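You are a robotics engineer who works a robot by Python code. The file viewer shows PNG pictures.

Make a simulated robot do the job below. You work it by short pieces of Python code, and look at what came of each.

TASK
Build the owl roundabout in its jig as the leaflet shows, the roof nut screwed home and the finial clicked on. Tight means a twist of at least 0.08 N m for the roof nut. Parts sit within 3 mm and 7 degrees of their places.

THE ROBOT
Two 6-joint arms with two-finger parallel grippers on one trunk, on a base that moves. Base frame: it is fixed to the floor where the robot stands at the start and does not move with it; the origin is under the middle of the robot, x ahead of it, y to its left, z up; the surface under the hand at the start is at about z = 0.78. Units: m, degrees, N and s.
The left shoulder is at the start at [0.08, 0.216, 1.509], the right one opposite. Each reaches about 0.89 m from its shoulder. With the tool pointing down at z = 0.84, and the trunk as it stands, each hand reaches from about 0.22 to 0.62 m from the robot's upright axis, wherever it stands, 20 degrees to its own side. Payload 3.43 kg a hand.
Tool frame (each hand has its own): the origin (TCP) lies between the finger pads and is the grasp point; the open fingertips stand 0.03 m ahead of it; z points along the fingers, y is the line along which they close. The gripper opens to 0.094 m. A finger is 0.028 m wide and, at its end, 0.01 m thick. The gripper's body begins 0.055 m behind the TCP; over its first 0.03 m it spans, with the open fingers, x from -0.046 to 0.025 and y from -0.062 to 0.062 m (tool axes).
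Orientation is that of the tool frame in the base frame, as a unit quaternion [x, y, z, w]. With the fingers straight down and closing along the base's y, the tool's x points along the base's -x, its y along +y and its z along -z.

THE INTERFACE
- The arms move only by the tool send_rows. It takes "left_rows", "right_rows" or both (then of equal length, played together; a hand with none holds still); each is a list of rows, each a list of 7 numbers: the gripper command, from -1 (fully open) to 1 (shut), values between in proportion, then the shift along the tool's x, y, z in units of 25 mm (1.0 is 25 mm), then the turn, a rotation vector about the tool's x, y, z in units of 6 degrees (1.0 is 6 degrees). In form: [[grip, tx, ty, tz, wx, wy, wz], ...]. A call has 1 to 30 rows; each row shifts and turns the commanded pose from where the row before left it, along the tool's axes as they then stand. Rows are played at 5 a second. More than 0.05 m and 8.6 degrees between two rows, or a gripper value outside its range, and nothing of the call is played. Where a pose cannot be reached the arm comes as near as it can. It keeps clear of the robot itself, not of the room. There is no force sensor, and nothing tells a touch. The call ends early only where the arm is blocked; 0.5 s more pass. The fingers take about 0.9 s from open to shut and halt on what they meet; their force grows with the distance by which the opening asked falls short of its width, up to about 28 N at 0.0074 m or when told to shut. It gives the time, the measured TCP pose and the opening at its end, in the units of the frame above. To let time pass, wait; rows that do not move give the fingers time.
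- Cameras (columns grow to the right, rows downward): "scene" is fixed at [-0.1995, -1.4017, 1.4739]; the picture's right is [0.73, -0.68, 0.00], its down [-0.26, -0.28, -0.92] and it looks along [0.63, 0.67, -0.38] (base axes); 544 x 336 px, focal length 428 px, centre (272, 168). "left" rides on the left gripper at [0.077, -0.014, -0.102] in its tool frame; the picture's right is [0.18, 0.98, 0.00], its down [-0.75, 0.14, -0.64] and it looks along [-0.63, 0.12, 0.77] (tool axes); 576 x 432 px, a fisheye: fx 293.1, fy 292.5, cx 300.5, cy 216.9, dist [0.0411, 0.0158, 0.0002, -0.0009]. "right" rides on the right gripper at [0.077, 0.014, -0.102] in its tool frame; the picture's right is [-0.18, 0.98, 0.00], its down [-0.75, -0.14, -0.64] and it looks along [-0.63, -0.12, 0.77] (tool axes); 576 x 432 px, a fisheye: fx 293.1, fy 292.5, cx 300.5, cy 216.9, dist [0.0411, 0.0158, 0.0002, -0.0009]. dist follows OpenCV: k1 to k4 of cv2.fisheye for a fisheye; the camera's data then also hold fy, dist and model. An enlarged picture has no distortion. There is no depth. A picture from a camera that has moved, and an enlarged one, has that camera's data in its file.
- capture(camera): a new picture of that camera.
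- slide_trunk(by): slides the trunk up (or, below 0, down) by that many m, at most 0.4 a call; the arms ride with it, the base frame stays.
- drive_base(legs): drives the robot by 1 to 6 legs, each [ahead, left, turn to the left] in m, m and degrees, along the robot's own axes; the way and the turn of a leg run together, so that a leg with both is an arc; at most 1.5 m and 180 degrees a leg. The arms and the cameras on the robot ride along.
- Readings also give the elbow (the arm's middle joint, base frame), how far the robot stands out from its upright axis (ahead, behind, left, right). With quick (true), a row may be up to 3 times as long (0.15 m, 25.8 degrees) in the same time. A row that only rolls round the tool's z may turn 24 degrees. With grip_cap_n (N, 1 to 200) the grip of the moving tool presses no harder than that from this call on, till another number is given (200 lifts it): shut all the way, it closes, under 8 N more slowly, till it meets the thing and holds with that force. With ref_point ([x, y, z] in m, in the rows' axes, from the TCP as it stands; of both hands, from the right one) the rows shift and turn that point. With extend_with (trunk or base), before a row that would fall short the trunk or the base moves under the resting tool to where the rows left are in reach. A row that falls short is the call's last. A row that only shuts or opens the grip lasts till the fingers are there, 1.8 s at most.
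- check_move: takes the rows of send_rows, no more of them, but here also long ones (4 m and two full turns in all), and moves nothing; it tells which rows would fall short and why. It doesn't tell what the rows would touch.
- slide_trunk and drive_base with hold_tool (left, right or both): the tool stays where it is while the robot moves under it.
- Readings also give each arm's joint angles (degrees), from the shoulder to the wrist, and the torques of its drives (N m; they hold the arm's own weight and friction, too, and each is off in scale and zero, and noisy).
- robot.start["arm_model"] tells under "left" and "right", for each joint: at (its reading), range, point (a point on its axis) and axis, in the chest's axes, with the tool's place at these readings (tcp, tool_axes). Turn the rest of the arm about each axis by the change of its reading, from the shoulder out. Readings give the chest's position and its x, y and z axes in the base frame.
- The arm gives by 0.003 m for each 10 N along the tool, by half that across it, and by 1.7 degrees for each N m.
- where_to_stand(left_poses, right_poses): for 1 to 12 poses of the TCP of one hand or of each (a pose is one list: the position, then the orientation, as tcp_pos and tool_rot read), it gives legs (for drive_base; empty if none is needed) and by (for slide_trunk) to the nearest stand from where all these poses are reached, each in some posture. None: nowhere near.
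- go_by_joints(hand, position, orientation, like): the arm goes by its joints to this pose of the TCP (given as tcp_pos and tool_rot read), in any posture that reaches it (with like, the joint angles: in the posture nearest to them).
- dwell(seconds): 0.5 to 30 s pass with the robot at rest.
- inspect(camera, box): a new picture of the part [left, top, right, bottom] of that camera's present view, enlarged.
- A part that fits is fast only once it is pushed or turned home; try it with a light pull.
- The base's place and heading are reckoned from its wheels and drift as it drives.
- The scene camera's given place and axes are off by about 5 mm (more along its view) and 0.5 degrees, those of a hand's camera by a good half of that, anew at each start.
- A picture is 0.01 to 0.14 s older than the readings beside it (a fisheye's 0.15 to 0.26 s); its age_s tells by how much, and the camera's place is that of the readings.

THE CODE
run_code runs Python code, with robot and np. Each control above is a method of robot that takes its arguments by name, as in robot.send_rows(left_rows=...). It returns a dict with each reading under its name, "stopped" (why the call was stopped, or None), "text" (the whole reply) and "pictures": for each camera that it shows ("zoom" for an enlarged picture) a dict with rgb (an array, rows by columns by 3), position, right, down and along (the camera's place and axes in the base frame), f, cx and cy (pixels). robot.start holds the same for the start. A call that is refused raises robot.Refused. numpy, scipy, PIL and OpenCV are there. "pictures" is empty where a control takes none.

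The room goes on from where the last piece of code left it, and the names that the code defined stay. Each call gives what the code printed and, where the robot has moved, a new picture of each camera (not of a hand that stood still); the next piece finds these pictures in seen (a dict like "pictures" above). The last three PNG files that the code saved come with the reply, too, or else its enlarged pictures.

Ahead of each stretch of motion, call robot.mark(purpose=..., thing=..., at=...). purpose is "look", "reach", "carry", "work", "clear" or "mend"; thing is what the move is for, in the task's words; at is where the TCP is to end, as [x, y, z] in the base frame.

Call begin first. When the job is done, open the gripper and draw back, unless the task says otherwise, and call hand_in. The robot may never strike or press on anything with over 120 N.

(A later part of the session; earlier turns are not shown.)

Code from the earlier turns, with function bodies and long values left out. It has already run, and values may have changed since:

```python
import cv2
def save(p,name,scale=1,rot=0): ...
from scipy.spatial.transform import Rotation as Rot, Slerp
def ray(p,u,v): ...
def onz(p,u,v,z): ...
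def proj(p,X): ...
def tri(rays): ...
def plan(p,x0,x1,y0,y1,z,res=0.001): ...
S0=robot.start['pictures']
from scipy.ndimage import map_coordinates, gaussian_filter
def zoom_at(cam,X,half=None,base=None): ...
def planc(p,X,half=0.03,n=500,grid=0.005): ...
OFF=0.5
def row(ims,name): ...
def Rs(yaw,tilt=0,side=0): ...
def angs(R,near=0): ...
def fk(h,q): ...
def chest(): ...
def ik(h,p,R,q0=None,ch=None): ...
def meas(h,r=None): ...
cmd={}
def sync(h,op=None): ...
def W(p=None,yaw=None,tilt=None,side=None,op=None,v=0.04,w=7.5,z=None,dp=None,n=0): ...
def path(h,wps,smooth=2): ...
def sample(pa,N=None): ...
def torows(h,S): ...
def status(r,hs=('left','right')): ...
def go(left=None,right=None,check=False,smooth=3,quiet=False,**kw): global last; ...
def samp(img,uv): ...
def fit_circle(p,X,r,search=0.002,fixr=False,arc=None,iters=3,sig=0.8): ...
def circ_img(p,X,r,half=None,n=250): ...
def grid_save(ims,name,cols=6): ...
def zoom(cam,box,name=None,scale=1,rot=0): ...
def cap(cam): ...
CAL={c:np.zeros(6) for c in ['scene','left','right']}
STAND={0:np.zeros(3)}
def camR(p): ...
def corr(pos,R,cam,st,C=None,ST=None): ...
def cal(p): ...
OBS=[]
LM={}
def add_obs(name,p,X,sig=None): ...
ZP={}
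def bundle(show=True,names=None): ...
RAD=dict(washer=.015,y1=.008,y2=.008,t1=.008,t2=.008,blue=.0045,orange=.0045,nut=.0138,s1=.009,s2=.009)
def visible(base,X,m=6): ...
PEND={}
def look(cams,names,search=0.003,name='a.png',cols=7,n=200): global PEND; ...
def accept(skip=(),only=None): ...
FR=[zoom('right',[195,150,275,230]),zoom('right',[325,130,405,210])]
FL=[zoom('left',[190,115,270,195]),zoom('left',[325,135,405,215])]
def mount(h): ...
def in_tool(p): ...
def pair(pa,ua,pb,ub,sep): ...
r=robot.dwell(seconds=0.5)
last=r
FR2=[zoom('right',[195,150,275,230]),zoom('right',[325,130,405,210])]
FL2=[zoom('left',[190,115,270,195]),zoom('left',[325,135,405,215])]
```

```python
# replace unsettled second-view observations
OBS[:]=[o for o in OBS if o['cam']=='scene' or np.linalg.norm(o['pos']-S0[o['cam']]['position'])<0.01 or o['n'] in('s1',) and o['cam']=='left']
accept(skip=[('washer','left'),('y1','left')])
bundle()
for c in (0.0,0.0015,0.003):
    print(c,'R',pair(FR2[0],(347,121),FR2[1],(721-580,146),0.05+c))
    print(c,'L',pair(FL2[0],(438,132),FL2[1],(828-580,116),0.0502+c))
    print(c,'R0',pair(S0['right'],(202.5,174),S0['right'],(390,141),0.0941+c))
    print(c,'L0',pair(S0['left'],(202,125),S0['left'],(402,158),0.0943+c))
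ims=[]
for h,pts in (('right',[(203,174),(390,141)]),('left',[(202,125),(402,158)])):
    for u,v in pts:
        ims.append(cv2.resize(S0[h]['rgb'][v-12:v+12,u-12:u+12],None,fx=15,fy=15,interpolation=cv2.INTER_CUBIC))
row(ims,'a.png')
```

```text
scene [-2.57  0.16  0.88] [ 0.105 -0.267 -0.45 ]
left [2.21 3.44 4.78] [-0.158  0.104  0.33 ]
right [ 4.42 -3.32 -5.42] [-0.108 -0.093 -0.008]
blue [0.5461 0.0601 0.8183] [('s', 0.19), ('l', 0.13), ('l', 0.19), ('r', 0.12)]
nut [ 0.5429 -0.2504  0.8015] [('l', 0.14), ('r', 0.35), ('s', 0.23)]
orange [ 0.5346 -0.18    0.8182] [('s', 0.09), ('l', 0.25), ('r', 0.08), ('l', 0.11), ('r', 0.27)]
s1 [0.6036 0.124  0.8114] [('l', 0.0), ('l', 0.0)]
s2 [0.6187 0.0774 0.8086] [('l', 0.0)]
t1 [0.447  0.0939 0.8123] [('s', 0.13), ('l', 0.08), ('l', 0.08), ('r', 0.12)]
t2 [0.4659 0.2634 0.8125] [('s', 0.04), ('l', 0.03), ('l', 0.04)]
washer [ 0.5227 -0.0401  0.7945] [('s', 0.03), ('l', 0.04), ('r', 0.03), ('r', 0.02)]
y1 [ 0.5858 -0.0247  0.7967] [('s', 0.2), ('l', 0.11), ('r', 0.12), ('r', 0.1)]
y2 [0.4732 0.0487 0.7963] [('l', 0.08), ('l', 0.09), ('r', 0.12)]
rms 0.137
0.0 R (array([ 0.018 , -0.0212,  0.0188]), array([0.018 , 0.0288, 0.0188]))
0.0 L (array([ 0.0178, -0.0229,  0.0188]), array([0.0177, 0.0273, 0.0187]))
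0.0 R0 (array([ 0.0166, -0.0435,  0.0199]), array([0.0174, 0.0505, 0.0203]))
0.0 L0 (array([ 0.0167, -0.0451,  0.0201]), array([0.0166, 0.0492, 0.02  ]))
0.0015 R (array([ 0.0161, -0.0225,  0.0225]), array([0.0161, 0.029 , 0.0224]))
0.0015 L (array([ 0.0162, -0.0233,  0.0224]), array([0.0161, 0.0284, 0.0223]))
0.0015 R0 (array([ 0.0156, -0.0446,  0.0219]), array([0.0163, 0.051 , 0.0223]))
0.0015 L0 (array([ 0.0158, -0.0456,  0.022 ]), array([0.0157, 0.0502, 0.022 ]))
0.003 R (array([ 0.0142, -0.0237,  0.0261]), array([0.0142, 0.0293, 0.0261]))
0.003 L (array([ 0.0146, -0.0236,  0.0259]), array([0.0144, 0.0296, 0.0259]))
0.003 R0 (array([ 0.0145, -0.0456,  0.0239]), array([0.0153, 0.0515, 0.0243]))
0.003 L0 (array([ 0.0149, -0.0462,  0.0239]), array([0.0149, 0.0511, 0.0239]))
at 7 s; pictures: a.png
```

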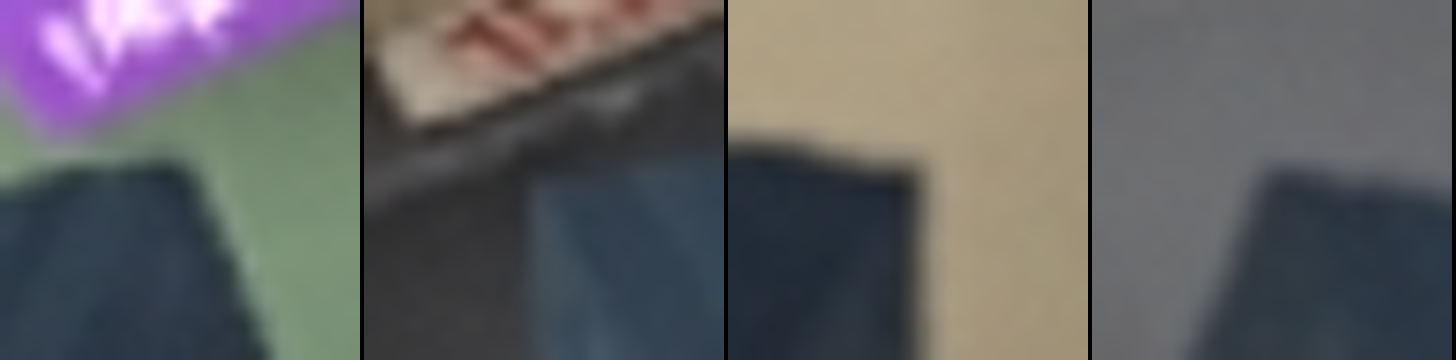

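```python
TOBS=[]
def add_tobs(p,uv,sx,sy,op,sig):
    raw=p.get('raw',p);o,d=ray(raw,*uv);TOBS.append(dict(cam=raw['cam'],d=np.array([raw['right'],raw['down'],raw['along']])@d,sx=sx,sy=sy,op=op,sig=sig))
add_tobs(FR2[0],(347,121),1,-1,.05,.0001);add_tobs(FR2[1],(141,146),1,1,.05,.0001);add_tobs(FR2[0],(454,410),-1,-1,.05,.0003)
add_tobs(FL2[0],(438,132),1,-1,.0502,.0001);add_tobs(FL2[1],(248,116),1,1,.0502,.0001);add_tobs(FL2[1],(715-580,430),-1,1,.0502,.0003)
add_tobs(S0['right'],(203.5,173),1,-1,.0941,.0003);add_tobs(S0['right'],(389.1,140.7),1,1,.0941,.0003)
add_tobs(S0['left'],(202.9,124.2),1,-1,.0943,.0003);add_tobs(S0['left'],(401.6,157.3),1,1,.0943,.0003)
FING=np.array([0.013,0.002,0.025]);VIEW={}
def vkey(cam,pos,st): return (cam,st)+tuple(np.round(pos,4))
def skew(v): return np.array([[0,-v[2],v[1]],[v[2],0,-v[0]],[-v[1],v[0],0]])
VS=np.array([.0004]*3+[.0008]*3)
def full_pose(pos,R,cam,st,useview=True):
    k=vkey(cam,pos,st)
    p2,R2=corr(pos,R,cam,st)
    if useview and k in VIEW: p2=p2+VIEW[k][:3];R2=Rot.from_rotvec(VIEW[k][3:]).as_matrix()@R2
    return p2,R2
def cal(p,useview=True):
    if 'raw' in p: p=p['raw']
    pos,R=full_pose(np.array(p['position']),camR(p),p['cam'],p['stand'],useview)
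    q=dict(p);q.update(position=pos,right=R[:,0],down=R[:,1],along=R[:,2],raw=p);return q
def bundle(show=True,names=None,iters=5):
    global FING
    cams=['scene','left','right'];ns=sorted({o['n'] for o in OBS})
    sts=sorted({o['st'] for o in OBS if o['st']!=0 and o['cam']!='scene'})
    vs=list(dict.fromkeys(vkey(o['cam'],o['pos'],o['st']) for o in OBS if o['cam']!='scene'))
    for s in sts: STAND.setdefault(s,np.zeros(3))
    for v in vs: VIEW.setdefault(v,np.zeros(6))
    iF=18;iS=21;iV=iS+3*len(sts);iL=iV+6*len(vs);N=iL+3*len(ns)
    for it in range(iters):
        H=np.zeros((N,N));g=np.zeros(N);en=[]
        def add(idx,J,e,w):
            idx=np.array(idx);H[np.ix_(idx,idx)]+=w*J.T@J;g[idx]+=w*J.T@e
        for o in OBS:
            pos,R=full_pose(o['pos'],o['R'],o['cam'],o['st']);d=R@o['d'];L=LM[o['n']]
            Pm=np.eye(3)-np.outer(d,d);lam=(L-pos)@d;e=Pm@(L-pos)
            Jt=-Pm;Jr=lam*skew(d)
            ci=6*cams.index(o['cam']);li=iL+3*ns.index(o['n'])
            idx=list(range(ci,ci+6))+list(range(li,li+3));J=[Jt@R,Jr@R,Pm]
            if o['cam']!='scene':
                vi=iV+6*vs.index(vkey(o['cam'],o['pos'],o['st']));idx+=list(range(vi,vi+6));J+=[Jt,Jr]
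                if o['st']!=0:
                    si=iS+3*sts.index(o['st']);idx+=list(range(si,si+3));s=STAND[o['st']]
                    J+=[Jt[:,:2],(Jt@np.cross([0,0,1],pos-[s[0],s[1],0])+Jr[:,2])[:,None]]
            m=np.linalg.norm(e);en.append(m*1000);sg=o['sig']*0.6
            add(idx,np.hstack(J),e,1/sg**2/(1 if it<1 else np.sqrt(1+(m/sg/2)**2)))
        te=[]
        for o in TOBS:
            t,Rm=mount(o['cam']);c=CAL[o['cam']];pos=t+Rm@c[:3];R=Rm@Rot.from_rotvec(c[3:]).as_matrix();d=R@o['d'];d/=np.linalg.norm(d)
            L=np.array([o['sx']*FING[0],o['sy']*(o['op']+FING[1])/2,FING[2]])
            Pm=np.eye(3)-np.outer(d,d);lam=(L-pos)@d;e=Pm@(L-pos);ci=6*cams.index(o['cam']);te.append(round(np.linalg.norm(e)*1000,2))
            add(list(range(ci,ci+6))+[iF,iF+1,iF+2],np.hstack([-Pm@R,lam*skew(d)@R,Pm@np.diag([o['sx'],o['sy']/2,1])]),e,1/o['sig']**2)
        def prior(i,val,s):
            for k in range(len(val)): H[i+k,i+k]+=1/s[k]**2;g[i+k]+=val[k]/s[k]**2
        prior(0,CAL['scene'],[.005,.005,.008,.009,.009,.009])
        for j in (1,2): prior(6*j,CAL[cams[j]],[.003,.003,.005,.005,.005,.005])
        prior(iF,FING-[0.013,0.002,0.028],[.002,.002,.003])
        for j,s in enumerate(sts): prior(iS+3*j,STAND[s],[.05,.05,.05])
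        for j,v in enumerate(vs): prior(iV+6*j,VIEW[v],VS)
        for j,n in enumerate(ns):
            prior(iL+3*j,np.zeros(3),[.05,.05,.01])
            if n in ZP: prior(iL+3*j+2,[LM[n][2]-ZP[n][0]],[ZP[n][1]])
        dx=-np.linalg.solve(H,g)
        for j,c in enumerate(cams): CAL[c]=CAL[c]+dx[6*j:6*j+6]
        FING=FING+dx[iF:iF+3]
        for j,s in enumerate(sts): STAND[s]=STAND[s]+dx[iS+3*j:iS+3*j+3]
        for j,v in enumerate(vs): VIEW[v]=VIEW[v]+dx[iV+6*j:iV+6*j+6]
        for j,n in enumerate(ns): LM[n]=LM[n]+dx[iL+3*j:iL+3*j+3]
    if show:
        for c in cams: print(c,(CAL[c][:3]*1000).round(2),np.degrees(CAL[c][3:]).round(3))
        print('finger',FING,max(te))
        for s in sts[-1:]: print('stand',s,STAND[s])
        for v in vs[-3:]: print('view',v[0],np.array(v[2:]),(VIEW[v][:3]*1000).round(2),np.degrees(VIEW[v][3:]).round(3))
        for n in (ns if names is None else names):
            if n in ns: print(n,LM[n],' '.join(o['cam'][0]+'%.2f'%x for o,x in list(zip(OBS,en)) if o['n']==n)[-60:])
        print('rms',np.sqrt(np.mean(np.square(en))).round(3))
bundle()
for n,(u,v,z,r) in dict(hub=(246,96,0.805,.0135),pa=(236,52,0.80,.0085),pb=(291,87,0.80,.0085),pc=(258,135,0.80,.0085),pd=(206,105,0.80,.0085)).items():
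    LM[n]=onz(cal(cap('left')),u,v,z);RAD[n]=r
look(['left','scene'],['hub','pa','pb','pc','pd'],search=0.004)
```

```text
scene [-0.75  1.93 -1.59] [ 0.085 -0.22  -0.427]
left [-0.84  2.82  6.85] [-0.162  0.131  0.325]
right [ 1.71 -2.79 -3.06] [ 0.012 -0.103 -0.025]
finger [0.0138 0.0024 0.0263] 0.35
view left [0.2614 0.0992 1.1011] [-0.    0.01 -0.  ] [0.001 0.    0.001]
view left [0.2614 0.0993 1.101 ] [0.27 0.13 0.02] [ 0.009 -0.019  0.004]
view right [ 0.438  -0.0589  1.0201] [-0.45 -0.05 -0.02] [-0.008  0.022  0.023]
blue [0.5473 0.0574 0.8165] s0.17 l0.07 l0.13 r0.07
nut [ 0.5441 -0.2532  0.7994] l0.11 r0.24 s0.14
orange [ 0.5359 -0.1827  0.8163] s0.07 l0.12 r0.16 l0.12 r0.14
s1 [0.605  0.1212 0.809 ] l0.00 l0.00
s2 [0.6187 0.075  0.8086] l0.00
t1 [0.4481 0.0912 0.8106] s0.04 l0.02 l0.06 r0.06
t2 [0.467  0.2607 0.8107] s0.03 l0.04 l0.05
washer [ 0.5239 -0.0428  0.7926] s0.05 l0.01 r0.03 r0.03
y1 [ 0.587  -0.0274  0.7946] s0.14 l0.05 r0.06 r0.03
y2 [0.4743 0.0461 0.7946] l0.05 l0.05 r0.06
rms 0.092
hub left d mm [2.01 0.02] r 13.76 e 0.04
pa left d mm [ 1.39 -0.62] r 8.23 e 0.06
pb left d mm [1.35 0.11] r 8.37 e 0.04
pc left d mm [ 1.52 -0.68] r 8.37 e 0.06
pd left d mm [ 1.37 -0.81] r 8.32 e 0.05
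hub scene d mm [2.5  3.66] r 13.58 e 0.03
pa scene d mm [ 0.96 -0.89] r 8.52 e 0.04
pb scene d mm [0.92 0.34] r 8.55 e 0.04
pc scene d mm [0.62 0.11] r 8.58 e 0.04
pd scene d mm [ 0.15 -0.33] r 8.53 e 0.05
at 7 s; pictures: a.png
```

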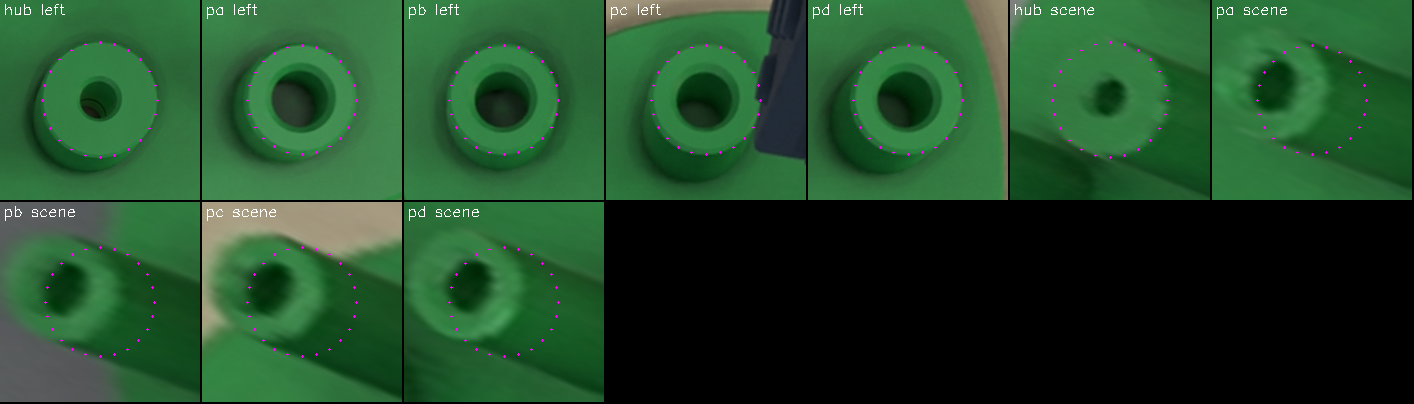

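```python
for n in ['hub','pa','pb','pc','pd']:
    p,X=PEND[n,'left'];d=X-p['position'];z=0.8068 if n=='hub' else 0.803
    LM[n]=p['position']+d*(z-p['position'][2])/d[2]
look(['left','scene'],['hub','pa','pb','pc','pd'],search=0.0015,name='b.png');accept()
bundle(names=['hub','pa','pb','pc','pd'])
def fit_rod(p,xy,z0,z1,r,search=0.002,nz=25,img=False):
    I=gaussian_filter(p['rgb'].astype(float),(.7,.7,0))
    xy=np.array(xy[:2]);v=xy-p['position'][:2];v/=np.linalg.norm(v);l=np.array([-v[1],v[0],0])
    zs=np.linspace(z0,z1,nz);s=np.linspace(-r-search,r+search,241)
    P=np.c_[np.tile(xy,(nz,1)),zs][:,None,:]+s[None,:,None]*l
    A=samp(I,proj(p,P.reshape(-1,3)).reshape(nz,len(s),2))
    Gd=np.linalg.norm(np.gradient(A,axis=1),axis=2);Gd=np.sqrt(Gd)
    ds=s[1]-s[0];best=None
    offs=np.arange(-search,search,ds);sl=np.linspace(-1,1,nz)
    for k in np.arange(-0.0012,0.00121,0.0001):
        for rr in np.arange(r-0.0004,r+0.00041,0.0001):
            c=offs[:,None]+k*sl[None,:]
            sc=sum(Gd[np.arange(nz)[None,:],np.clip(np.round((c+sg*rr-s[0])/ds).astype(int),0,len(s)-1)].sum(1) for sg in (-1,1))
            j=sc.argmax()
            if best is None or sc[j]>best[0]: best=(sc[j],offs[j],k,rr)
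    _,o,k,rr=best
    A0=np.r_[xy,z0]+l*(o-k);A1=np.r_[xy,z1]+l*(o+k)
    return dict(A0=A0,A1=A1,r=rr,l=l,o=o,k=k,p=p)
def side_view(p,X,hw=0.02,hh=0.02,res=0.0001,grid=0.005):
    X=np.array(X,float);v=X[:2]-p['position'][:2];v/=np.linalg.norm(v);l=np.array([-v[1],v[0],0])
    a=hw-(np.arange(int(round(2*hw/res)))+.5)*res;b=hh-(np.arange(int(round(2*hh/res)))+.5)*res
    P=X+a[None,:,None]*l+b[:,None,None]*np.array([0,0,1.])
    uv=proj(p,P.reshape(-1,3)).reshape(len(b),len(a),2).astype(np.float32)
    im=cv2.remap(p['rgb'],uv[...,0]-OFF,uv[...,1]-OFF,cv2.INTER_CUBIC).copy()
    if grid:
        for k in range(-int(hw/grid),int(hw/grid)+1):
            for j in range(-int(hh/grid),int(hh/grid)+1):
                cv2.circle(im,(int(round((hw-k*grid)/res-.5)),int(round((hh-j*grid)/res-.5))),2 if k==j==0 else 1,(255,0,255) if (k==0 or j==0) else (0,255,255),-1)
    return im
pL=cal(zoom('left',[0,130,110,240]));pS=cal(zoom('scene',[120,150,180,215]))
sc_=pL['rgb'].shape[0]*1.5
tipL=((sc_-668)/1.5,(sc_-208)/1.5);baseL=((sc_-72)/1.5,(sc_-595)/1.5)
TIP,e=tri([ray(pL,*tipL),ray(pS,574/2.4,61/2.4)]);print(TIP,e)
B,e=tri([ray(pL,*baseL),ray(pS,633/2.4,574/2.4)]);print(B,e)
for p in (pL,pS):
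    f=fit_rod(p,TIP,0.82,TIP[2]-0.02,0.004);print({k:v for k,v in f.items() if k!='p'})
row([side_view(pL,TIP-[0,0,.01],0.012,0.02,0.00006),side_view(pS,TIP-[0,0,.01],0.012,0.02,0.00006),planc(pL,B,0.075,660,0.01)],'a.png')
```

```text
hub left d mm [-0.  0.] r 13.7 e 0.05
pa left d mm [-0.06  0.02] r 8.18 e 0.05
pb left d mm [-0.07 -0.05] r 8.28 e 0.05
pc left d mm [0.05 0.17] r 8.36 e 0.06
pd left d mm [-0.01  0.19] r 8.31 e 0.08
hub scene d mm [-0.06 -0.21] r 13.73 e 0.05
pa scene d mm [-0.   -0.47] r 8.54 e 0.03
pb scene d mm [-0.17 -0.61] r 8.51 e 0.03
pc scene d mm [ 0.03 -0.48] r 8.5 e 0.03
pd scene d mm [ 0.11 -0.56] r 8.53 e 0.03
scene [-1.15  1.97 -2.45] [ 0.087 -0.2   -0.428]
left [-0.86  2.82  6.88] [-0.161  0.137  0.322]
right [ 1.71 -2.8  -3.03] [ 0.011 -0.101 -0.025]
finger [0.0138 0.0024 0.0263] 0.36
view left [0.2614 0.0992 1.1011] [-0.  0. -0.] [0. 0. 0.]
view left [0.2614 0.0993 1.101 ] [0.28 0.12 0.02] [ 0.008 -0.019  0.005]
view right [ 0.438  -0.0589  1.0201] [-0.45 -0.04 -0.02] [-0.007  0.022  0.023]
hub [0.3547 0.046  0.8067] l0.04 s0.07
pa [0.3095 0.0378 0.8028] l0.02 s0.03
pb [0.3464 0.0913 0.8027] l0.02 s0.04
pc [0.4    0.0545 0.8027] l0.01 s0.01
pd [0.3631 0.001  0.8027] l0.05 s0.10
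rms 0.084
[ 0.3882 -0.1367  0.9656] [np.float64(0.0005588375611878858), np.float64(0.0005588375611879655)]
[ 0.3881 -0.1361  0.8119] [np.float64(0.000412605734857527), np.float64(0.000412605734857837)]
{'A0': array([ 0.3885, -0.1365,  0.82  ]), 'A1': array([ 0.3885, -0.1365,  0.9456]), 'r': np.float64(0.0038999999999999994), 'l': array([0.891, 0.454, 0.   ]), 'o': np.float64(0.00034999999999998574), 'k': np.float64(6.505213034913027e-19)}
{'A0': array([ 0.3879, -0.1366,  0.82  ]), 'A1': array([ 0.3879, -0.1366,  0.9456]), 'r': np.float64(0.0038999999999999994), 'l': array([-0.9063,  0.4226,  0.    ]), 'o': np.float64(0.00024999999999998634), 'k': np.float64(6.505213034913027e-19)}
at 7 s; pictures: b.png, a.png
```

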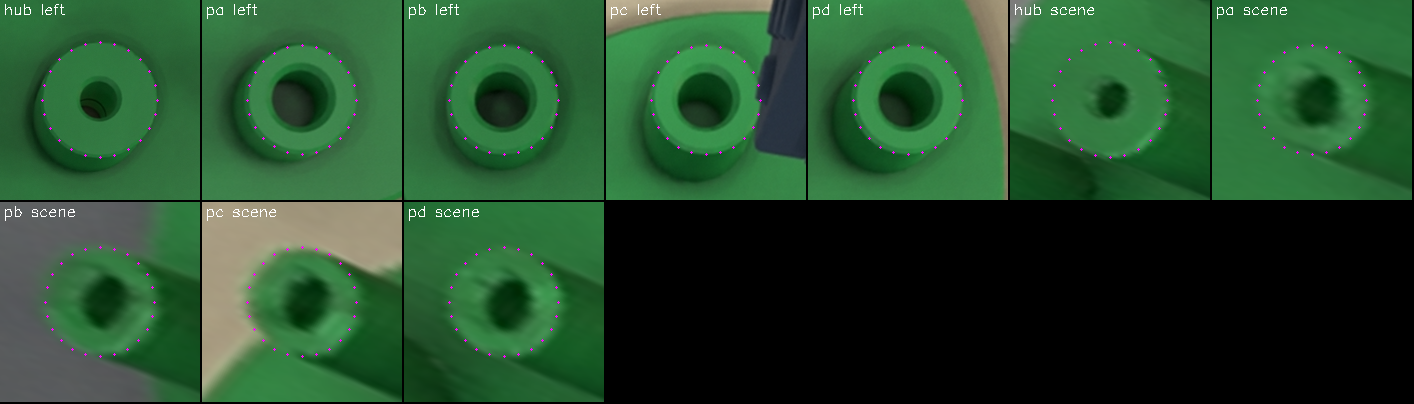

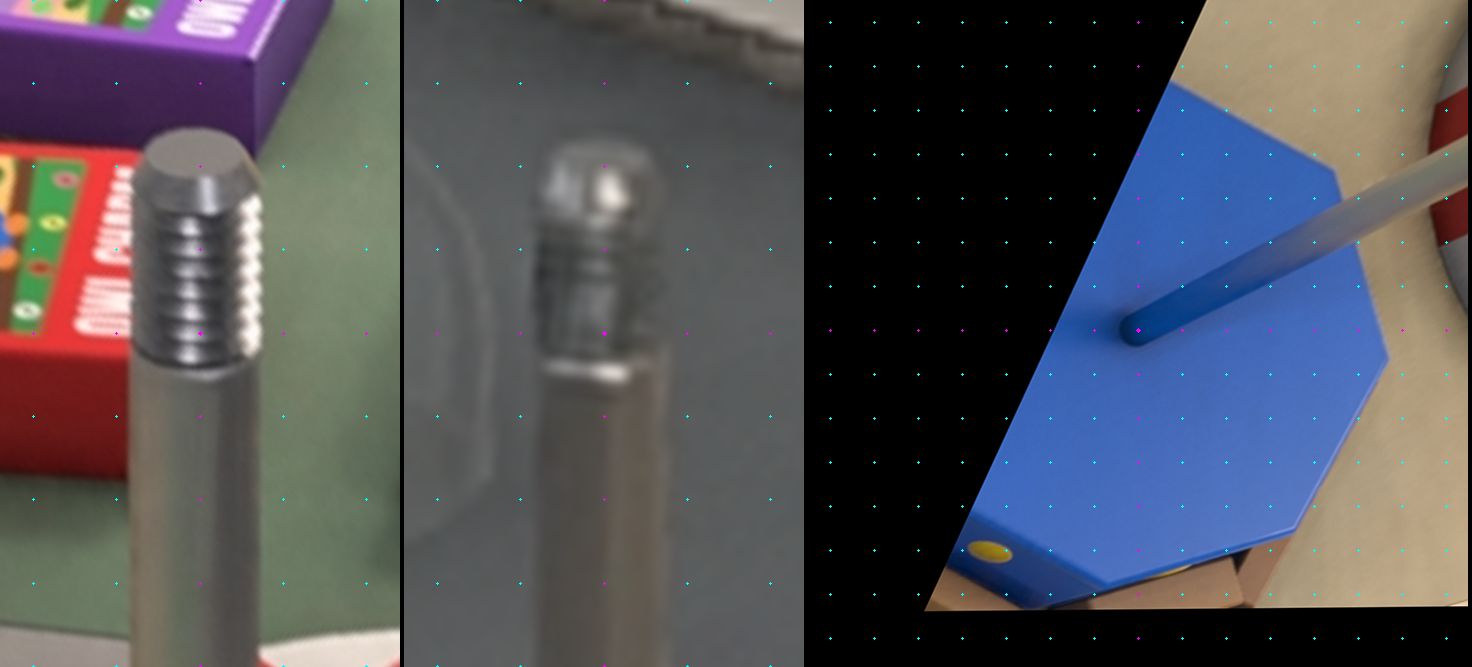

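```python
SP=np.array([0.3882,-0.1360]);ZTIP=0.9662;ZB=0.8115;ZT=0.7848
def go(left=None,right=None,check=False,smooth=2,quiet=False,hold=2,**kw):
    global last
    P={h:path(h,w,smooth) for h,w in (('left',left),('right',right)) if w}
    N=max(p[2] for p in P.values())
    S={h:sample(p,N) for h,p in P.items()}
    if check:
        for h in S:
            q=None
            for i,e in enumerate(S[h]):
                q,er,el=ik(h,e[:3],Rs(*e[3:6]),q)
                if i%4==0 or i==N-1: print(h,i,e.round(3),q,er,el)
        print(robot.check_move(**{h+'_rows':torows(h,S[h])[:30] for h in S})['text'])
        return
    if hold:
        S={h:np.vstack([s]+[s[-1:]]*hold) for h,s in S.items()};N+=hold
    nch=int(np.ceil(N/30));sz=int(np.ceil(N/nch))
    for a in range(0,N,sz):
        r=robot.send_rows(**{h+'_rows':torows(h,S[h][a:a+sz]) for h in S},**kw)
        for h in S: cmd[h]=S[h][a:a+sz][-1].copy()
        last=r
        if r['stopped']:
            print('STOPPED',r['text']);break
    if not quiet: status(r,tuple(S))
    return r
def tool_from_cam(h,base=None,useview=True):
    b=cal(base if base is not None else cap(h),useview)
    t,Rm=mount(h);d=CAL[h];pc=t+Rm@d[:3];Rc=Rm@Rot.from_rotvec(d[3:]).as_matrix()
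    R=camR(b)@Rc.T
    return b['position']-R@pc,R
def report(h):
    p,R=tool_from_cam(h,useview=False);p2,R2=tool_from_cam(h)
    print(h,'cam-derived tcp',p,angs(R,cmd[h][3]).round(2),'minus cmd',((p-cmd[h][:3])*1000).round(1),'| with view',((p2-cmd[h][:3])*1000).round(1),angs(R2,cmd[h][3]).round(2))
report('left');report('right')
robot.mark(purpose='reach',thing='washer',at=[0.505,-0.043,0.862])
r=go(right=[W([0.505,-0.043,0.862],yaw=0,tilt=38,op=0.046,w=6)])
report('right')
look(['right'],['washer','y1','y2','blue','orange','t1','s1'],search=0.004)
```

```text
left cam-derived tcp [0.3388 0.1001 0.9986] [-9.88 -0.31 -0.13] minus cmd [-1.2  0.1 -1.4] | with view [-0.9  0.2 -1.4] [-9.87 -0.29 -0.12]
right cam-derived tcp [ 0.5158 -0.0534  0.918 ] [14.87 -0.08 -0.2 ] minus cmd [ 0.8  1.6 -2. ] | with view [ 0.3  1.6 -2. ] [14.89 -0.1  -0.2 ]
right pos [ 0.5046 -0.0439  0.8616] ang [-0.14 38.28  0.05] err mm [-0.4 -0.9 -0.4] open 0.0469 q [-30.1, 2.1, 0.0, 71.5, -27.3, -42.7, 45.4] tau [-0.13, 12.3, 0.4, 4.81, -0.54, 0.32, 0.01]
t 9.7 stopped None chest [0.001, -0.0001, 1.5085] base [-0.0017, 0.0, 0.1]
right cam-derived tcp [ 0.5034 -0.0417  0.8608] [-0.2  38.04  0.06] minus cmd [-1.6  1.3 -1.2] | with view [-1.6  1.3 -1.2] [-0.2  38.04  0.06]
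washer right d mm [-7.15  1.54] r 14.63 e 0.04
y1 right d mm [3.2  0.88] r 8.17 e 0.16
y2 right d mm [-6.13 -0.71] r 7.79 e 0.03
blue right d mm [-3.17 -0.19] r 4.62 e 0.14
orange right d mm [2.55 2.73] r 4.42 e 0.1
s1 right d mm [ 0.57 -0.01] r 9.0 e 0.13
at 10 s; pictures: scene, right, a.png
```

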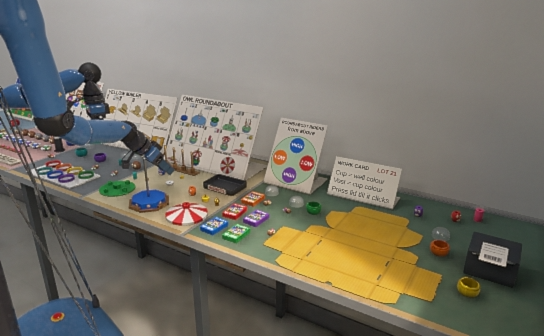

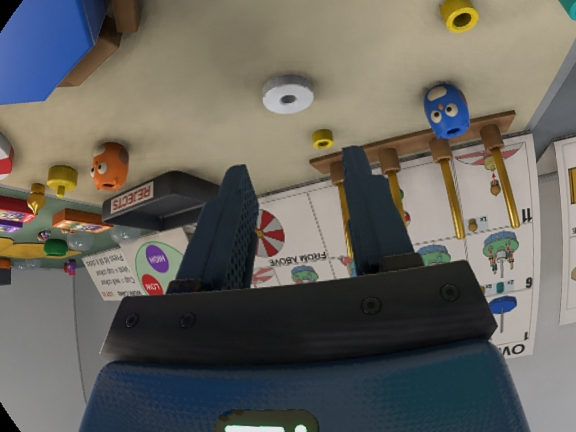

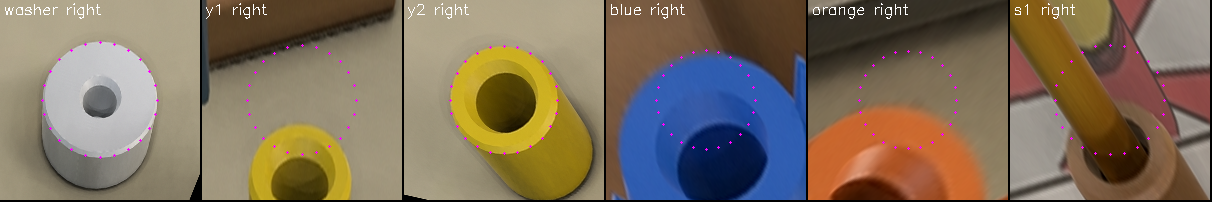

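```python
accept(only=['washer','y2']);bundle(names=['washer','y2'])
k=[v for v in VIEW][-1]
look(['right'],['washer','y1','y2','blue','orange','s1','nut'],search=0.003)
```

```text
scene [ 0.93  4.61 -1.82] [-0.029 -0.239 -0.324]
left [-1.04  0.14 11.42] [-0.082  0.21   0.344]
right [ 1.75 -5.37  1.77] [ 0.116 -0.121 -0.043]
finger [0.0136 0.0018 0.0304] 0.46
view left [0.2614 0.0993 1.101 ] [0.14 0.23 0.04] [ 0.007 -0.012  0.011]
view right [ 0.438  -0.0589  1.0201] [-0.63  0.18 -0.17] [0.005 0.034 0.032]
view right [ 0.3802 -0.0271  0.8939] [ 0.24 -0.47  0.23] [-0.009 -0.011 -0.018]
washer [ 0.5245 -0.0424  0.7865] s0.06 l0.05 r0.04 r0.04 r0.08
y2 [0.4749 0.0465 0.7887] l0.02 l0.06 r0.08 r0.06
rms 0.09
washer right d mm [-0.    0.06] r 14.98 e 0.04
y1 right d mm [-0.14  0.11] r 8.05 e 0.07
y2 right d mm [-0.14 -0.02] r 7.96 e 0.03
blue right d mm [-0.23 -0.05] r 4.08 e 0.12
orange right d mm [0.17 0.04] r 4.09 e 0.11
s1 right d mm [0.22 0.47] r 9.12 e 0.08
nut right d mm [ 0.72 -0.88] r 13.89 e 0.1
at 10 s; pictures: a.png
```

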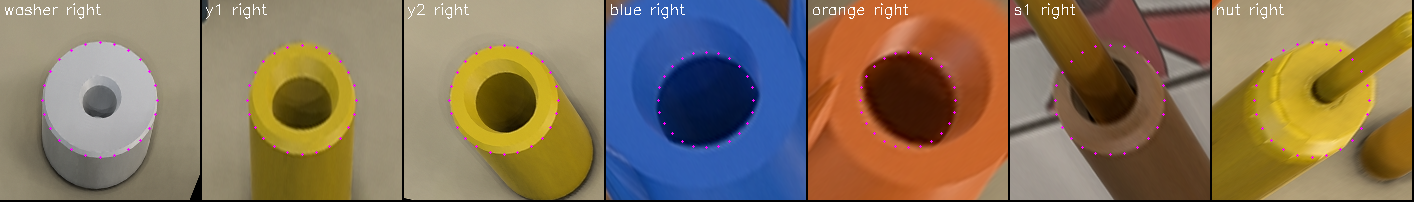

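```python
accept(only=['y1','s1']);bundle(names=['washer','y1','s1'])
def spindle_from(ps,xy):
    A=[];b=[]
    for p in ps:
        f=fit_rod(cal(p),xy,0.85,0.94,0.004);m=(f['A0']+f['A1'])/2;A.append(f['l'][:2]);b.append(f['l'][:2]@m[:2]);print(round(f['o']*1000,2),round(f['k']*1000,2),f['r'])
    return np.linalg.lstsq(np.array(A),np.array(b),rcond=None)[0]
SP=spindle_from([pL,pS],SP);print(SP)
print(tri([ray(cal(pL),*tipL),ray(cal(pS),574/2.4,61/2.4)]),tri([ray(cal(pL),*baseL),ray(cal(pS),633/2.4,574/2.4)]))
report('right')
def corner(yaw,tilt):   # lowest pad corner (mid-plane) relative to the TCP, world axes
    return Rs(yaw,tilt)@np.array([FING[0],0,FING[2]])
ZT=0.780
tgt=np.r_[LM['washer'][:2],ZT+0.001]-corner(0,38)
err=tool_from_cam('right')[0]-cmd['right'][:3]
print(tgt,err)
robot.mark(purpose='reach',thing='washer',at=list(tgt))
r=go(right=[W(tgt-err*0.5+[-0.002,0,0.012],v=0.02),W(tgt-err*0.5+[0,0,0.001],v=0.008)])
report('right')
look(['right'],['washer','y1','y2'],search=0.003)
```

```text
scene [ 1.23  4.5  -2.01] [-0.033 -0.245 -0.327]
left [-1.05  0.13 11.42] [-0.082  0.215  0.335]
right [ 1.8  -5.42  1.75] [ 0.097 -0.14  -0.046]
finger [0.0136 0.0018 0.0305] 0.46
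view left [0.2614 0.0993 1.101 ] [0.13 0.21 0.03] [ 0.006 -0.012  0.01 ]
view right [ 0.438  -0.0589  1.0201] [-0.63  0.19 -0.18] [0.005 0.035 0.035]
view right [ 0.3802 -0.0271  0.8939] [ 0.24 -0.49  0.21] [-0.008 -0.012 -0.026]
washer [ 0.5246 -0.0425  0.7864] s0.06 l0.03 r0.05 r0.03 r0.05
y1 [ 0.5878 -0.0271  0.7884] s0.16 l0.04 r0.07 r0.05 r0.02
s1 [0.6055 0.1218 0.8034] l0.03 l0.02 r0.04
rms 0.091
0.6 0.0 0.0038999999999999994
-0.65 -0.2 0.0038999999999999994
[ 0.3889 -0.136 ]
(array([ 0.389 , -0.1365,  0.9601]), [np.float64(0.00038015579233386233), np.float64(0.0003801557923340691)]) (array([ 0.3886, -0.1359,  0.8062]), [np.float64(0.0003851277777856121), np.float64(0.00038512777778547456)])
right cam-derived tcp [ 0.5034 -0.0417  0.8608] [-0.2  38.04  0.06] minus cmd [-1.6  1.3 -1.2] | with view [-1.3  0.7 -0.9] [-0.22 38.05  0.05]
[ 0.5166 -0.0425  0.8134] [-0.0013  0.0007 -0.0009]
right pos [ 0.5165 -0.0423  0.8137] ang [-0.14 38.28  0.05] err mm [-0.7  0.5 -1.2] open 0.0469 q [-29.4, 8.8, 0.0, 53.3, -34.5, -32.5, 54.1] tau [-0.5, 13.7, -0.21, 5.28, -0.39, 0.17, -0.04]
t 11.2 stopped None chest [0.0011, -0.0001, 1.5085] base [-0.0017, 0.0, 0.1]
right cam-derived tcp [ 0.5177 -0.0414  0.8121] [-0.19 38.21 -0.02] minus cmd [ 0.5  1.5 -2.8] | with view [ 0.5  1.5 -2.8] [-0.19 38.21 -0.02]
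washer right d mm [-0.72 -0.55] r 14.88 e 0.13
y1 right d mm [-1.45 -0.84] r 8.34 e 0.13
y2 right d mm [ 2.65 -0.7 ] r 7.98 e 0.13
at 11 s; pictures: scene, right, a.png
```

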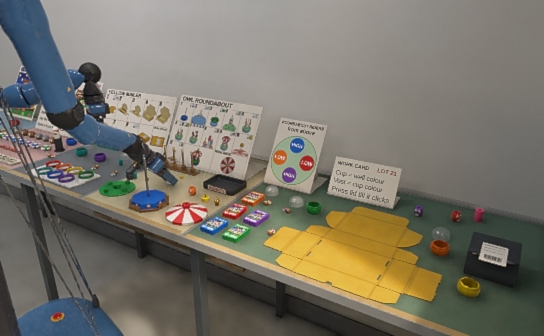

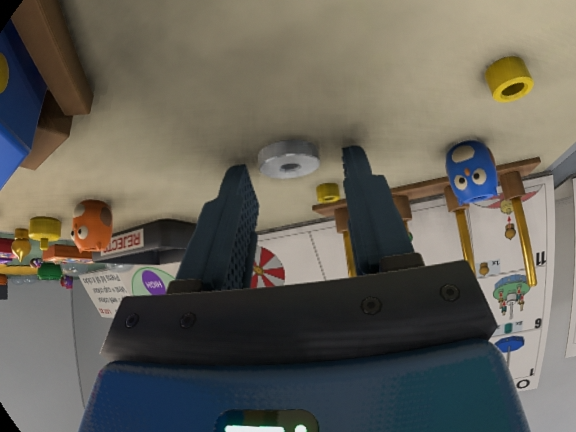

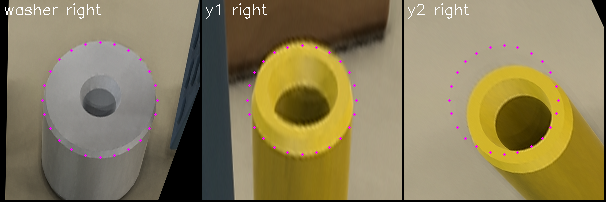

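```python
VS=np.array([.0008]*3+[.0012]*3)
def refit(key,dX,search=0.0012):
    p,X=PEND[key];X,r,e=fit_circle(p,X+np.r_[dX,0],RAD[key[0]],search,fixr=True,iters=2);X,r,e=fit_circle(p,X,RAD[key[0]],0.0006,iters=2)
    PEND[key]=(p,X);print(key,((X-LM[key[0]])*1000).round(2),r,e);return circ_img(p,X,r,n=400)
ims=[refit(('washer','right'),[-0.0004,0]),refit(('y1','right'),[0,0]),refit(('y2','right'),[-0.003,-0.0018])]
row(ims,'b.png')
accept();bundle(names=['washer','y1','y2']);report('right')
p,R=tool_from_cam('right');print('corner',p+R@[FING[0],0,FING[2]],'washer in tool',R.T@(LM['washer']-p))
a=cal(zoom_at('scene',LM['washer'],half=25));save(a,'a.png',2)
```

```text
('washer', 'right') [-0.72 -0.53  0.  ] 0.014882808306285545 0.1265199780504036
('y1', 'right') [-1.59 -0.81  0.  ] 0.008285622523284212 0.13578397466951098
('y2', 'right') [-0.23 -3.08  0.  ] 0.007864846457956442 0.08923596629029058
scene [ 0.54  2.9  -4.21] [-0.029 -0.208 -0.405]
left [-0.86  1.5   9.9 ] [-0.02   0.144  0.298]
right [ 1.95 -4.16  0.14] [ 0.114 -0.189 -0.074]
finger [0.0136 0.0019 0.0286] 0.44
view right [ 0.438  -0.0589  1.0201] [-0.72 -0.05 -0.6 ] [-0.011  0.025  0.041]
view right [ 0.3802 -0.0271  0.8939] [ 1.18 -0.93  0.19] [-0.017 -0.032 -0.011]
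view right [ 0.3944 -0.0266  0.8448] [-0.93  0.56  1.04] [ 0.019  0.01  -0.006]
washer [ 0.5245 -0.0429  0.7878] s0.07 l0.03 r0.05 r0.03 r0.02 r0.04
y1 [ 0.5878 -0.0274  0.7898] s0.14 l0.04 r0.04 r0.03 r0.06 r0.08
y2 [0.4748 0.0462 0.7897] l0.05 l0.06 r0.08 r0.10 r0.16
rms 0.081
right cam-derived tcp [ 0.5177 -0.0414  0.8121] [-0.19 38.21 -0.02] minus cmd [ 0.5  1.5 -2.8] | with view [-0.5  2.  -1.8] [-0.21 38.2   0.  ]
corner [ 0.5237 -0.0408  0.7822] washer in tool [ 0.0096 -0.002   0.0247]
at 11 s; pictures: b.png, a.png
```

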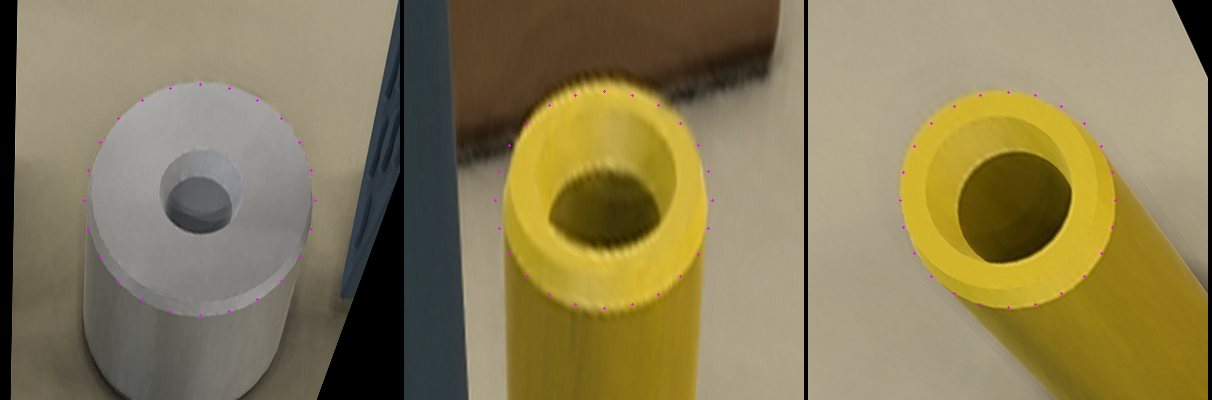

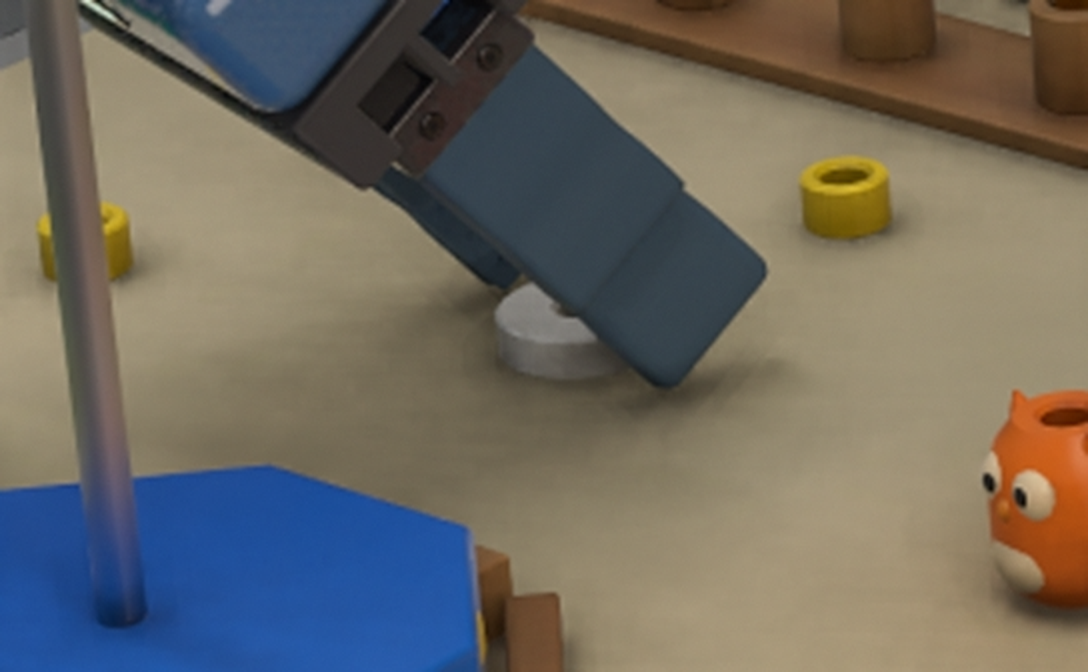

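```python
robot.mark(purpose='reach',thing='washer',at=list(cmd['right'][:3]+[0.0007,-0.0016,-0.0004]))
def grip(h,op=0.0,cap_n=None,wait=1):
    global last
    cmd[h][6]=op
    kw={} if cap_n is None else dict(grip_cap_n=cap_n)
    g=float(np.clip(1-op/0.047,-1,1))
    r=robot.send_rows(**{h+'_rows':[[g,0,0,0,0,0,0]]*(1+wait)},**kw);last=r
    print(h,'opening',r[h+'_opening'],'t',r['t'],r['stopped']);return r
r=go(right=[W(dp=[0.0007,-0.0016,-0.0004],op=0.04)],hold=0,quiet=True)
grip('right',0.0,14)
status(last,['right'])
b=cal(cap('right'));Xw=LM['washer']
pw=cal(zoom_at('right',Xw,half=55,base=b));save(pw,'a.png',1.6,180)
```

```text
right opening 0.0284 t 14.1 None
right pos [ 0.5182 -0.0446  0.8145] ang [-0.09 38.17 -0.09] err mm [ 0.3 -0.2  0. ] open 0.0284 q [-28.8, 8.7, 0.0, 53.6, -33.8, -32.5, 53.1] tau [-0.26, 14.3, 0.0, 4.8, -0.56, 0.24, -0.01]
t 14.1 stopped None chest [0.0011, -0.0001, 1.5085] base [-0.0017, 0.0, 0.1]
at 14 s; pictures: scene, right, a.png
```

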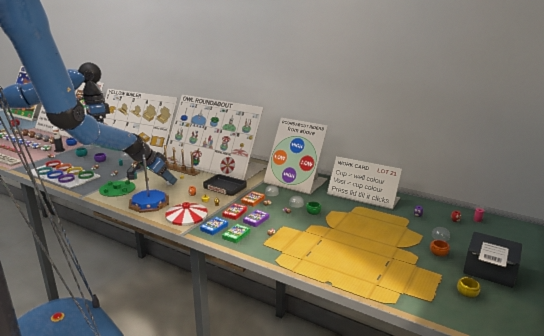

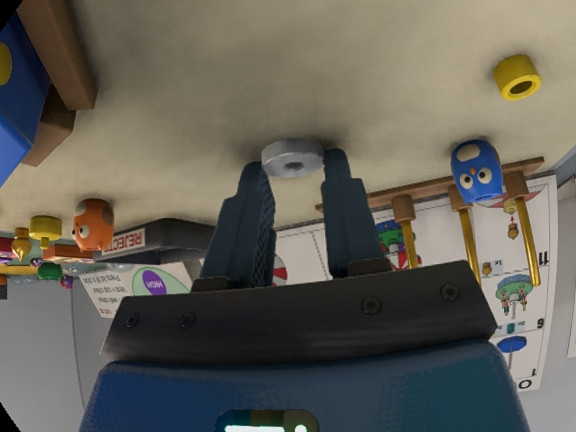

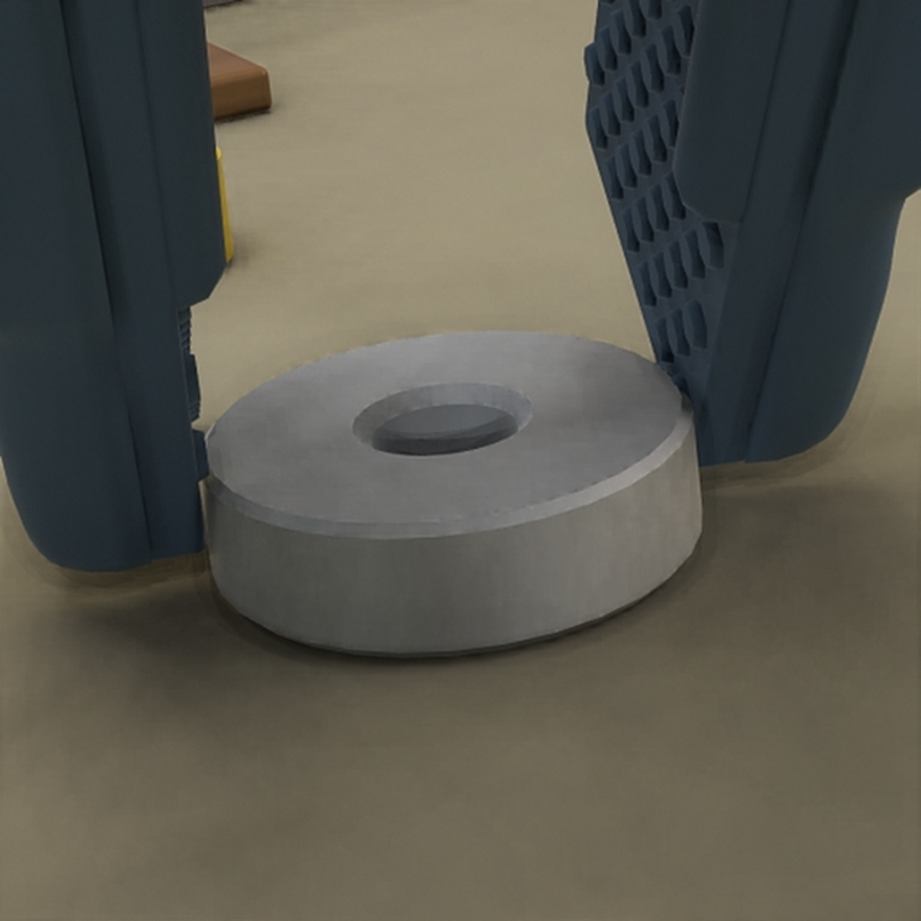

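```python
def hand_frame(p,R):
    q=in_tool(p)
    for k in ('position','right','down','along'): q[k]=R@q[k]
    return q
def fit_held(p,R,X0,r,search=0.0015,arc=None):
    """circle of known radius held level under tool rotation R; returns centre (world axes, from the TCP)"""
    q=hand_frame(p,R)
    X,rr,e=fit_circle(q,X0,r,search,fixr=True,arc=arc,iters=2)
    X,rr,e=fit_circle(q,X,r,0.0004,arc=arc,iters=2)
    return X,rr,e,q
RH=Rs(0,38.1)
X0=RH@np.array([0.0096,0,0.0247])+[0,0,0.0005]
ims=[]
for r_ in (0.0055,0.0143):
    X,rr,e,q=fit_held(pw,RH,X0,r_,0.001);print(X,rr,e);ims.append(circ_img(q,X,rr,half=0.018,n=500))
row(ims,'a.png')
HW=X0.copy()
ZTIP=0.9615
off=Rot.from_euler('z',10,degrees=True).apply(HW)
tgt=np.r_[SP,ZTIP+0.008+0.012]-off
robot.mark(purpose='carry',thing='washer onto the spindle',at=list(np.r_[SP,0.8075+0.009]-off))
r=go(right=[W(dp=[0,0,0.03],v=0.02),W([0.505,-0.055,tgt[2]+0.003],yaw=2),W(tgt,yaw=10,v=0.03)],smooth=3)
report('right')
```

```text
[ 0.0067 -0.     -0.0249] 0.005463532807788815 0.03094609936705149
[ 0.0067  0.     -0.0249] 0.01437551686721317 0.04095157117604137
right pos [ 0.3816 -0.1366  1.0057] ang [ 9.92 38.05 -0.27] err mm [ 0.3  0.8 -0.7] open 0.0284 q [-17.9, -27.5, 0.0, 123.9, -5.9, -58.8, 9.4] tau [-0.83, 0.85, 0.2, 6.24, -0.32, 0.34, -0.05]
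t 17.3 stopped None chest [0.0012, 0.0, 1.5085] base [-0.0017, 0.0, 0.1]
right cam-derived tcp [ 0.3806 -0.1375  1.0065] [ 9.92 37.98 -0.14] minus cmd [-0.8 -0.1  0.2] | with view [-0.8 -0.1  0.2] [ 9.92 37.98 -0.14]
at 17 s; pictures: scene, right, a.png
```

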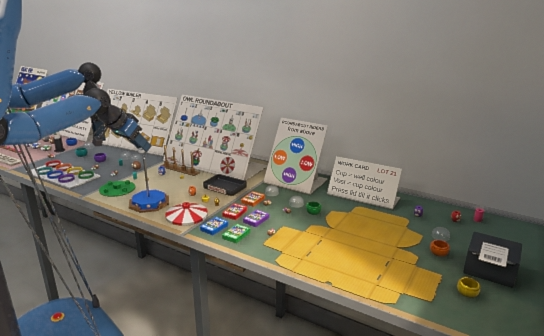

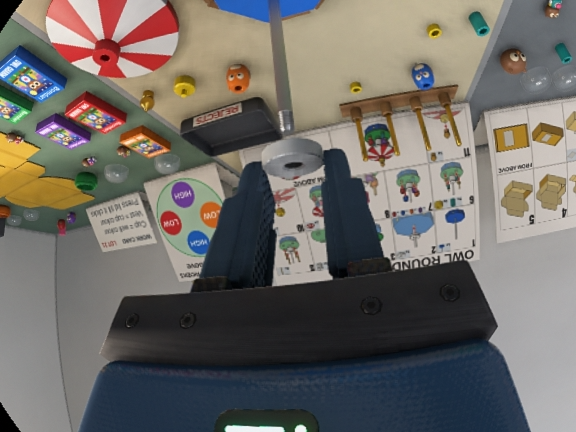

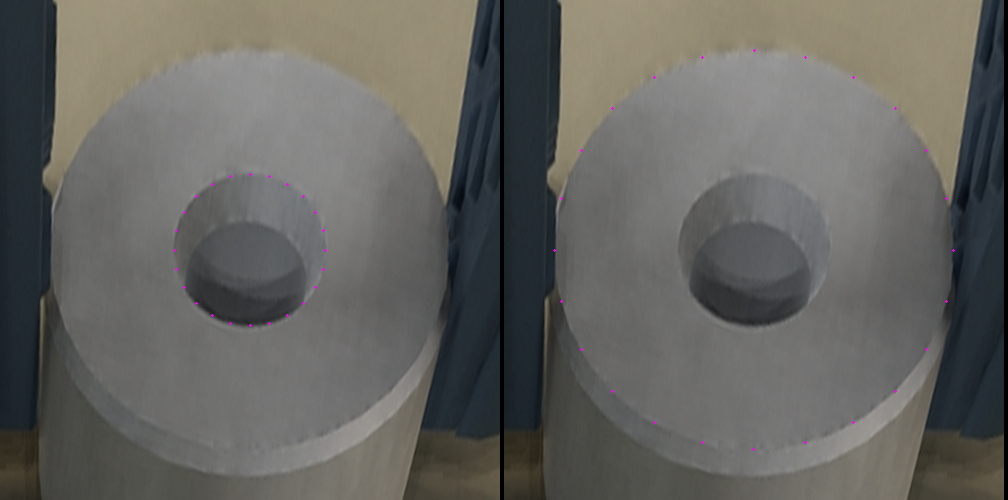

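```python
RAD['roofhub']=0.0137
look(['right'],['y1','y2','t1','t2','blue','orange','nut'],search=0.003,name='b.png');accept(only=['y1','y2','t1','t2','nut']);bundle(names=[]);report('right')
mid=np.r_[SP,0.968]
V={c:cal(zoom_at(c,mid,half=25 if c=='scene' else 50)) for c in ['right','scene','left']}
X,rr,e,q=fit_held(V['right'],RH,X0,0.01437,0.001);print('held',X,rr,e)
p,R=tool_from_cam('right');Ww=p+R@RH.T@X;print('washer world',Ww,'spindle',SP)
for c in V:
    f=fit_rod(V[c],SP,0.93,0.957,0.004);print(c,round(f['o']*1000,2),round(f['k']*1000,2),f['r'],f['l'])
row([side_view(V[c],mid,0.02,0.025,0.00008) for c in V],'a.png')
```

```text
y1 right d mm [-0.08 -1.51] r 7.98 e 0.02
y2 right d mm [ 0.22 -1.46] r 7.95 e 0.02
t1 right d mm [ 0.17 -1.65] r 7.98 e 0.04
t2 right d mm [ 0.6  -2.09] r 8.04 e 0.1
blue right d mm [-0.2  -1.84] r 4.37 e 0.05
orange right d mm [-0.46 -1.22] r 4.44 e 0.03
nut right d mm [-0.86 -1.05] r 13.7 e 0.08
scene [ 0.67  3.93 -3.98] [ 0.003 -0.21  -0.394]
left [-0.87  1.5  10.01] [-0.028  0.148  0.308]
right [ 1.75 -4.09  0.25] [ 0.127 -0.116 -0.05 ]
finger [0.0136 0.0018 0.0285] 0.46
view right [ 0.3802 -0.0271  0.8939] [ 1.21 -0.98  0.16] [-0.011 -0.031 -0.026]
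view right [ 0.3944 -0.0266  0.8448] [-0.92  0.53  1.02] [ 0.02  0.01 -0.01]
view right [ 0.2567 -0.1444  1.0397] [-0.21  0.6   0.33] [ 0.007 -0.     0.054]
rms 0.081
right cam-derived tcp [ 0.3806 -0.1375  1.0065] [ 9.92 37.98 -0.14] minus cmd [-0.8 -0.1  0.2] | with view [-1.   0.6  0.5] [ 9.97 37.98 -0.13]
held [ 0.0069 -0.     -0.0249] 0.014384547207343898 0.03223295072200752
washer world [ 0.3871 -0.1357  0.982 ] spindle [ 0.3889 -0.136 ]
right -0.65 0.0 0.0038999999999999994 [-0.0419  0.9991  0.    ]
scene -0.15 0.0 0.0038999999999999994 [-0.9065  0.4222  0.    ]
left -0.15 0.0 0.0038999999999999994 [0.8905 0.455  0.    ]
at 17 s; pictures: b.png, a.png
```

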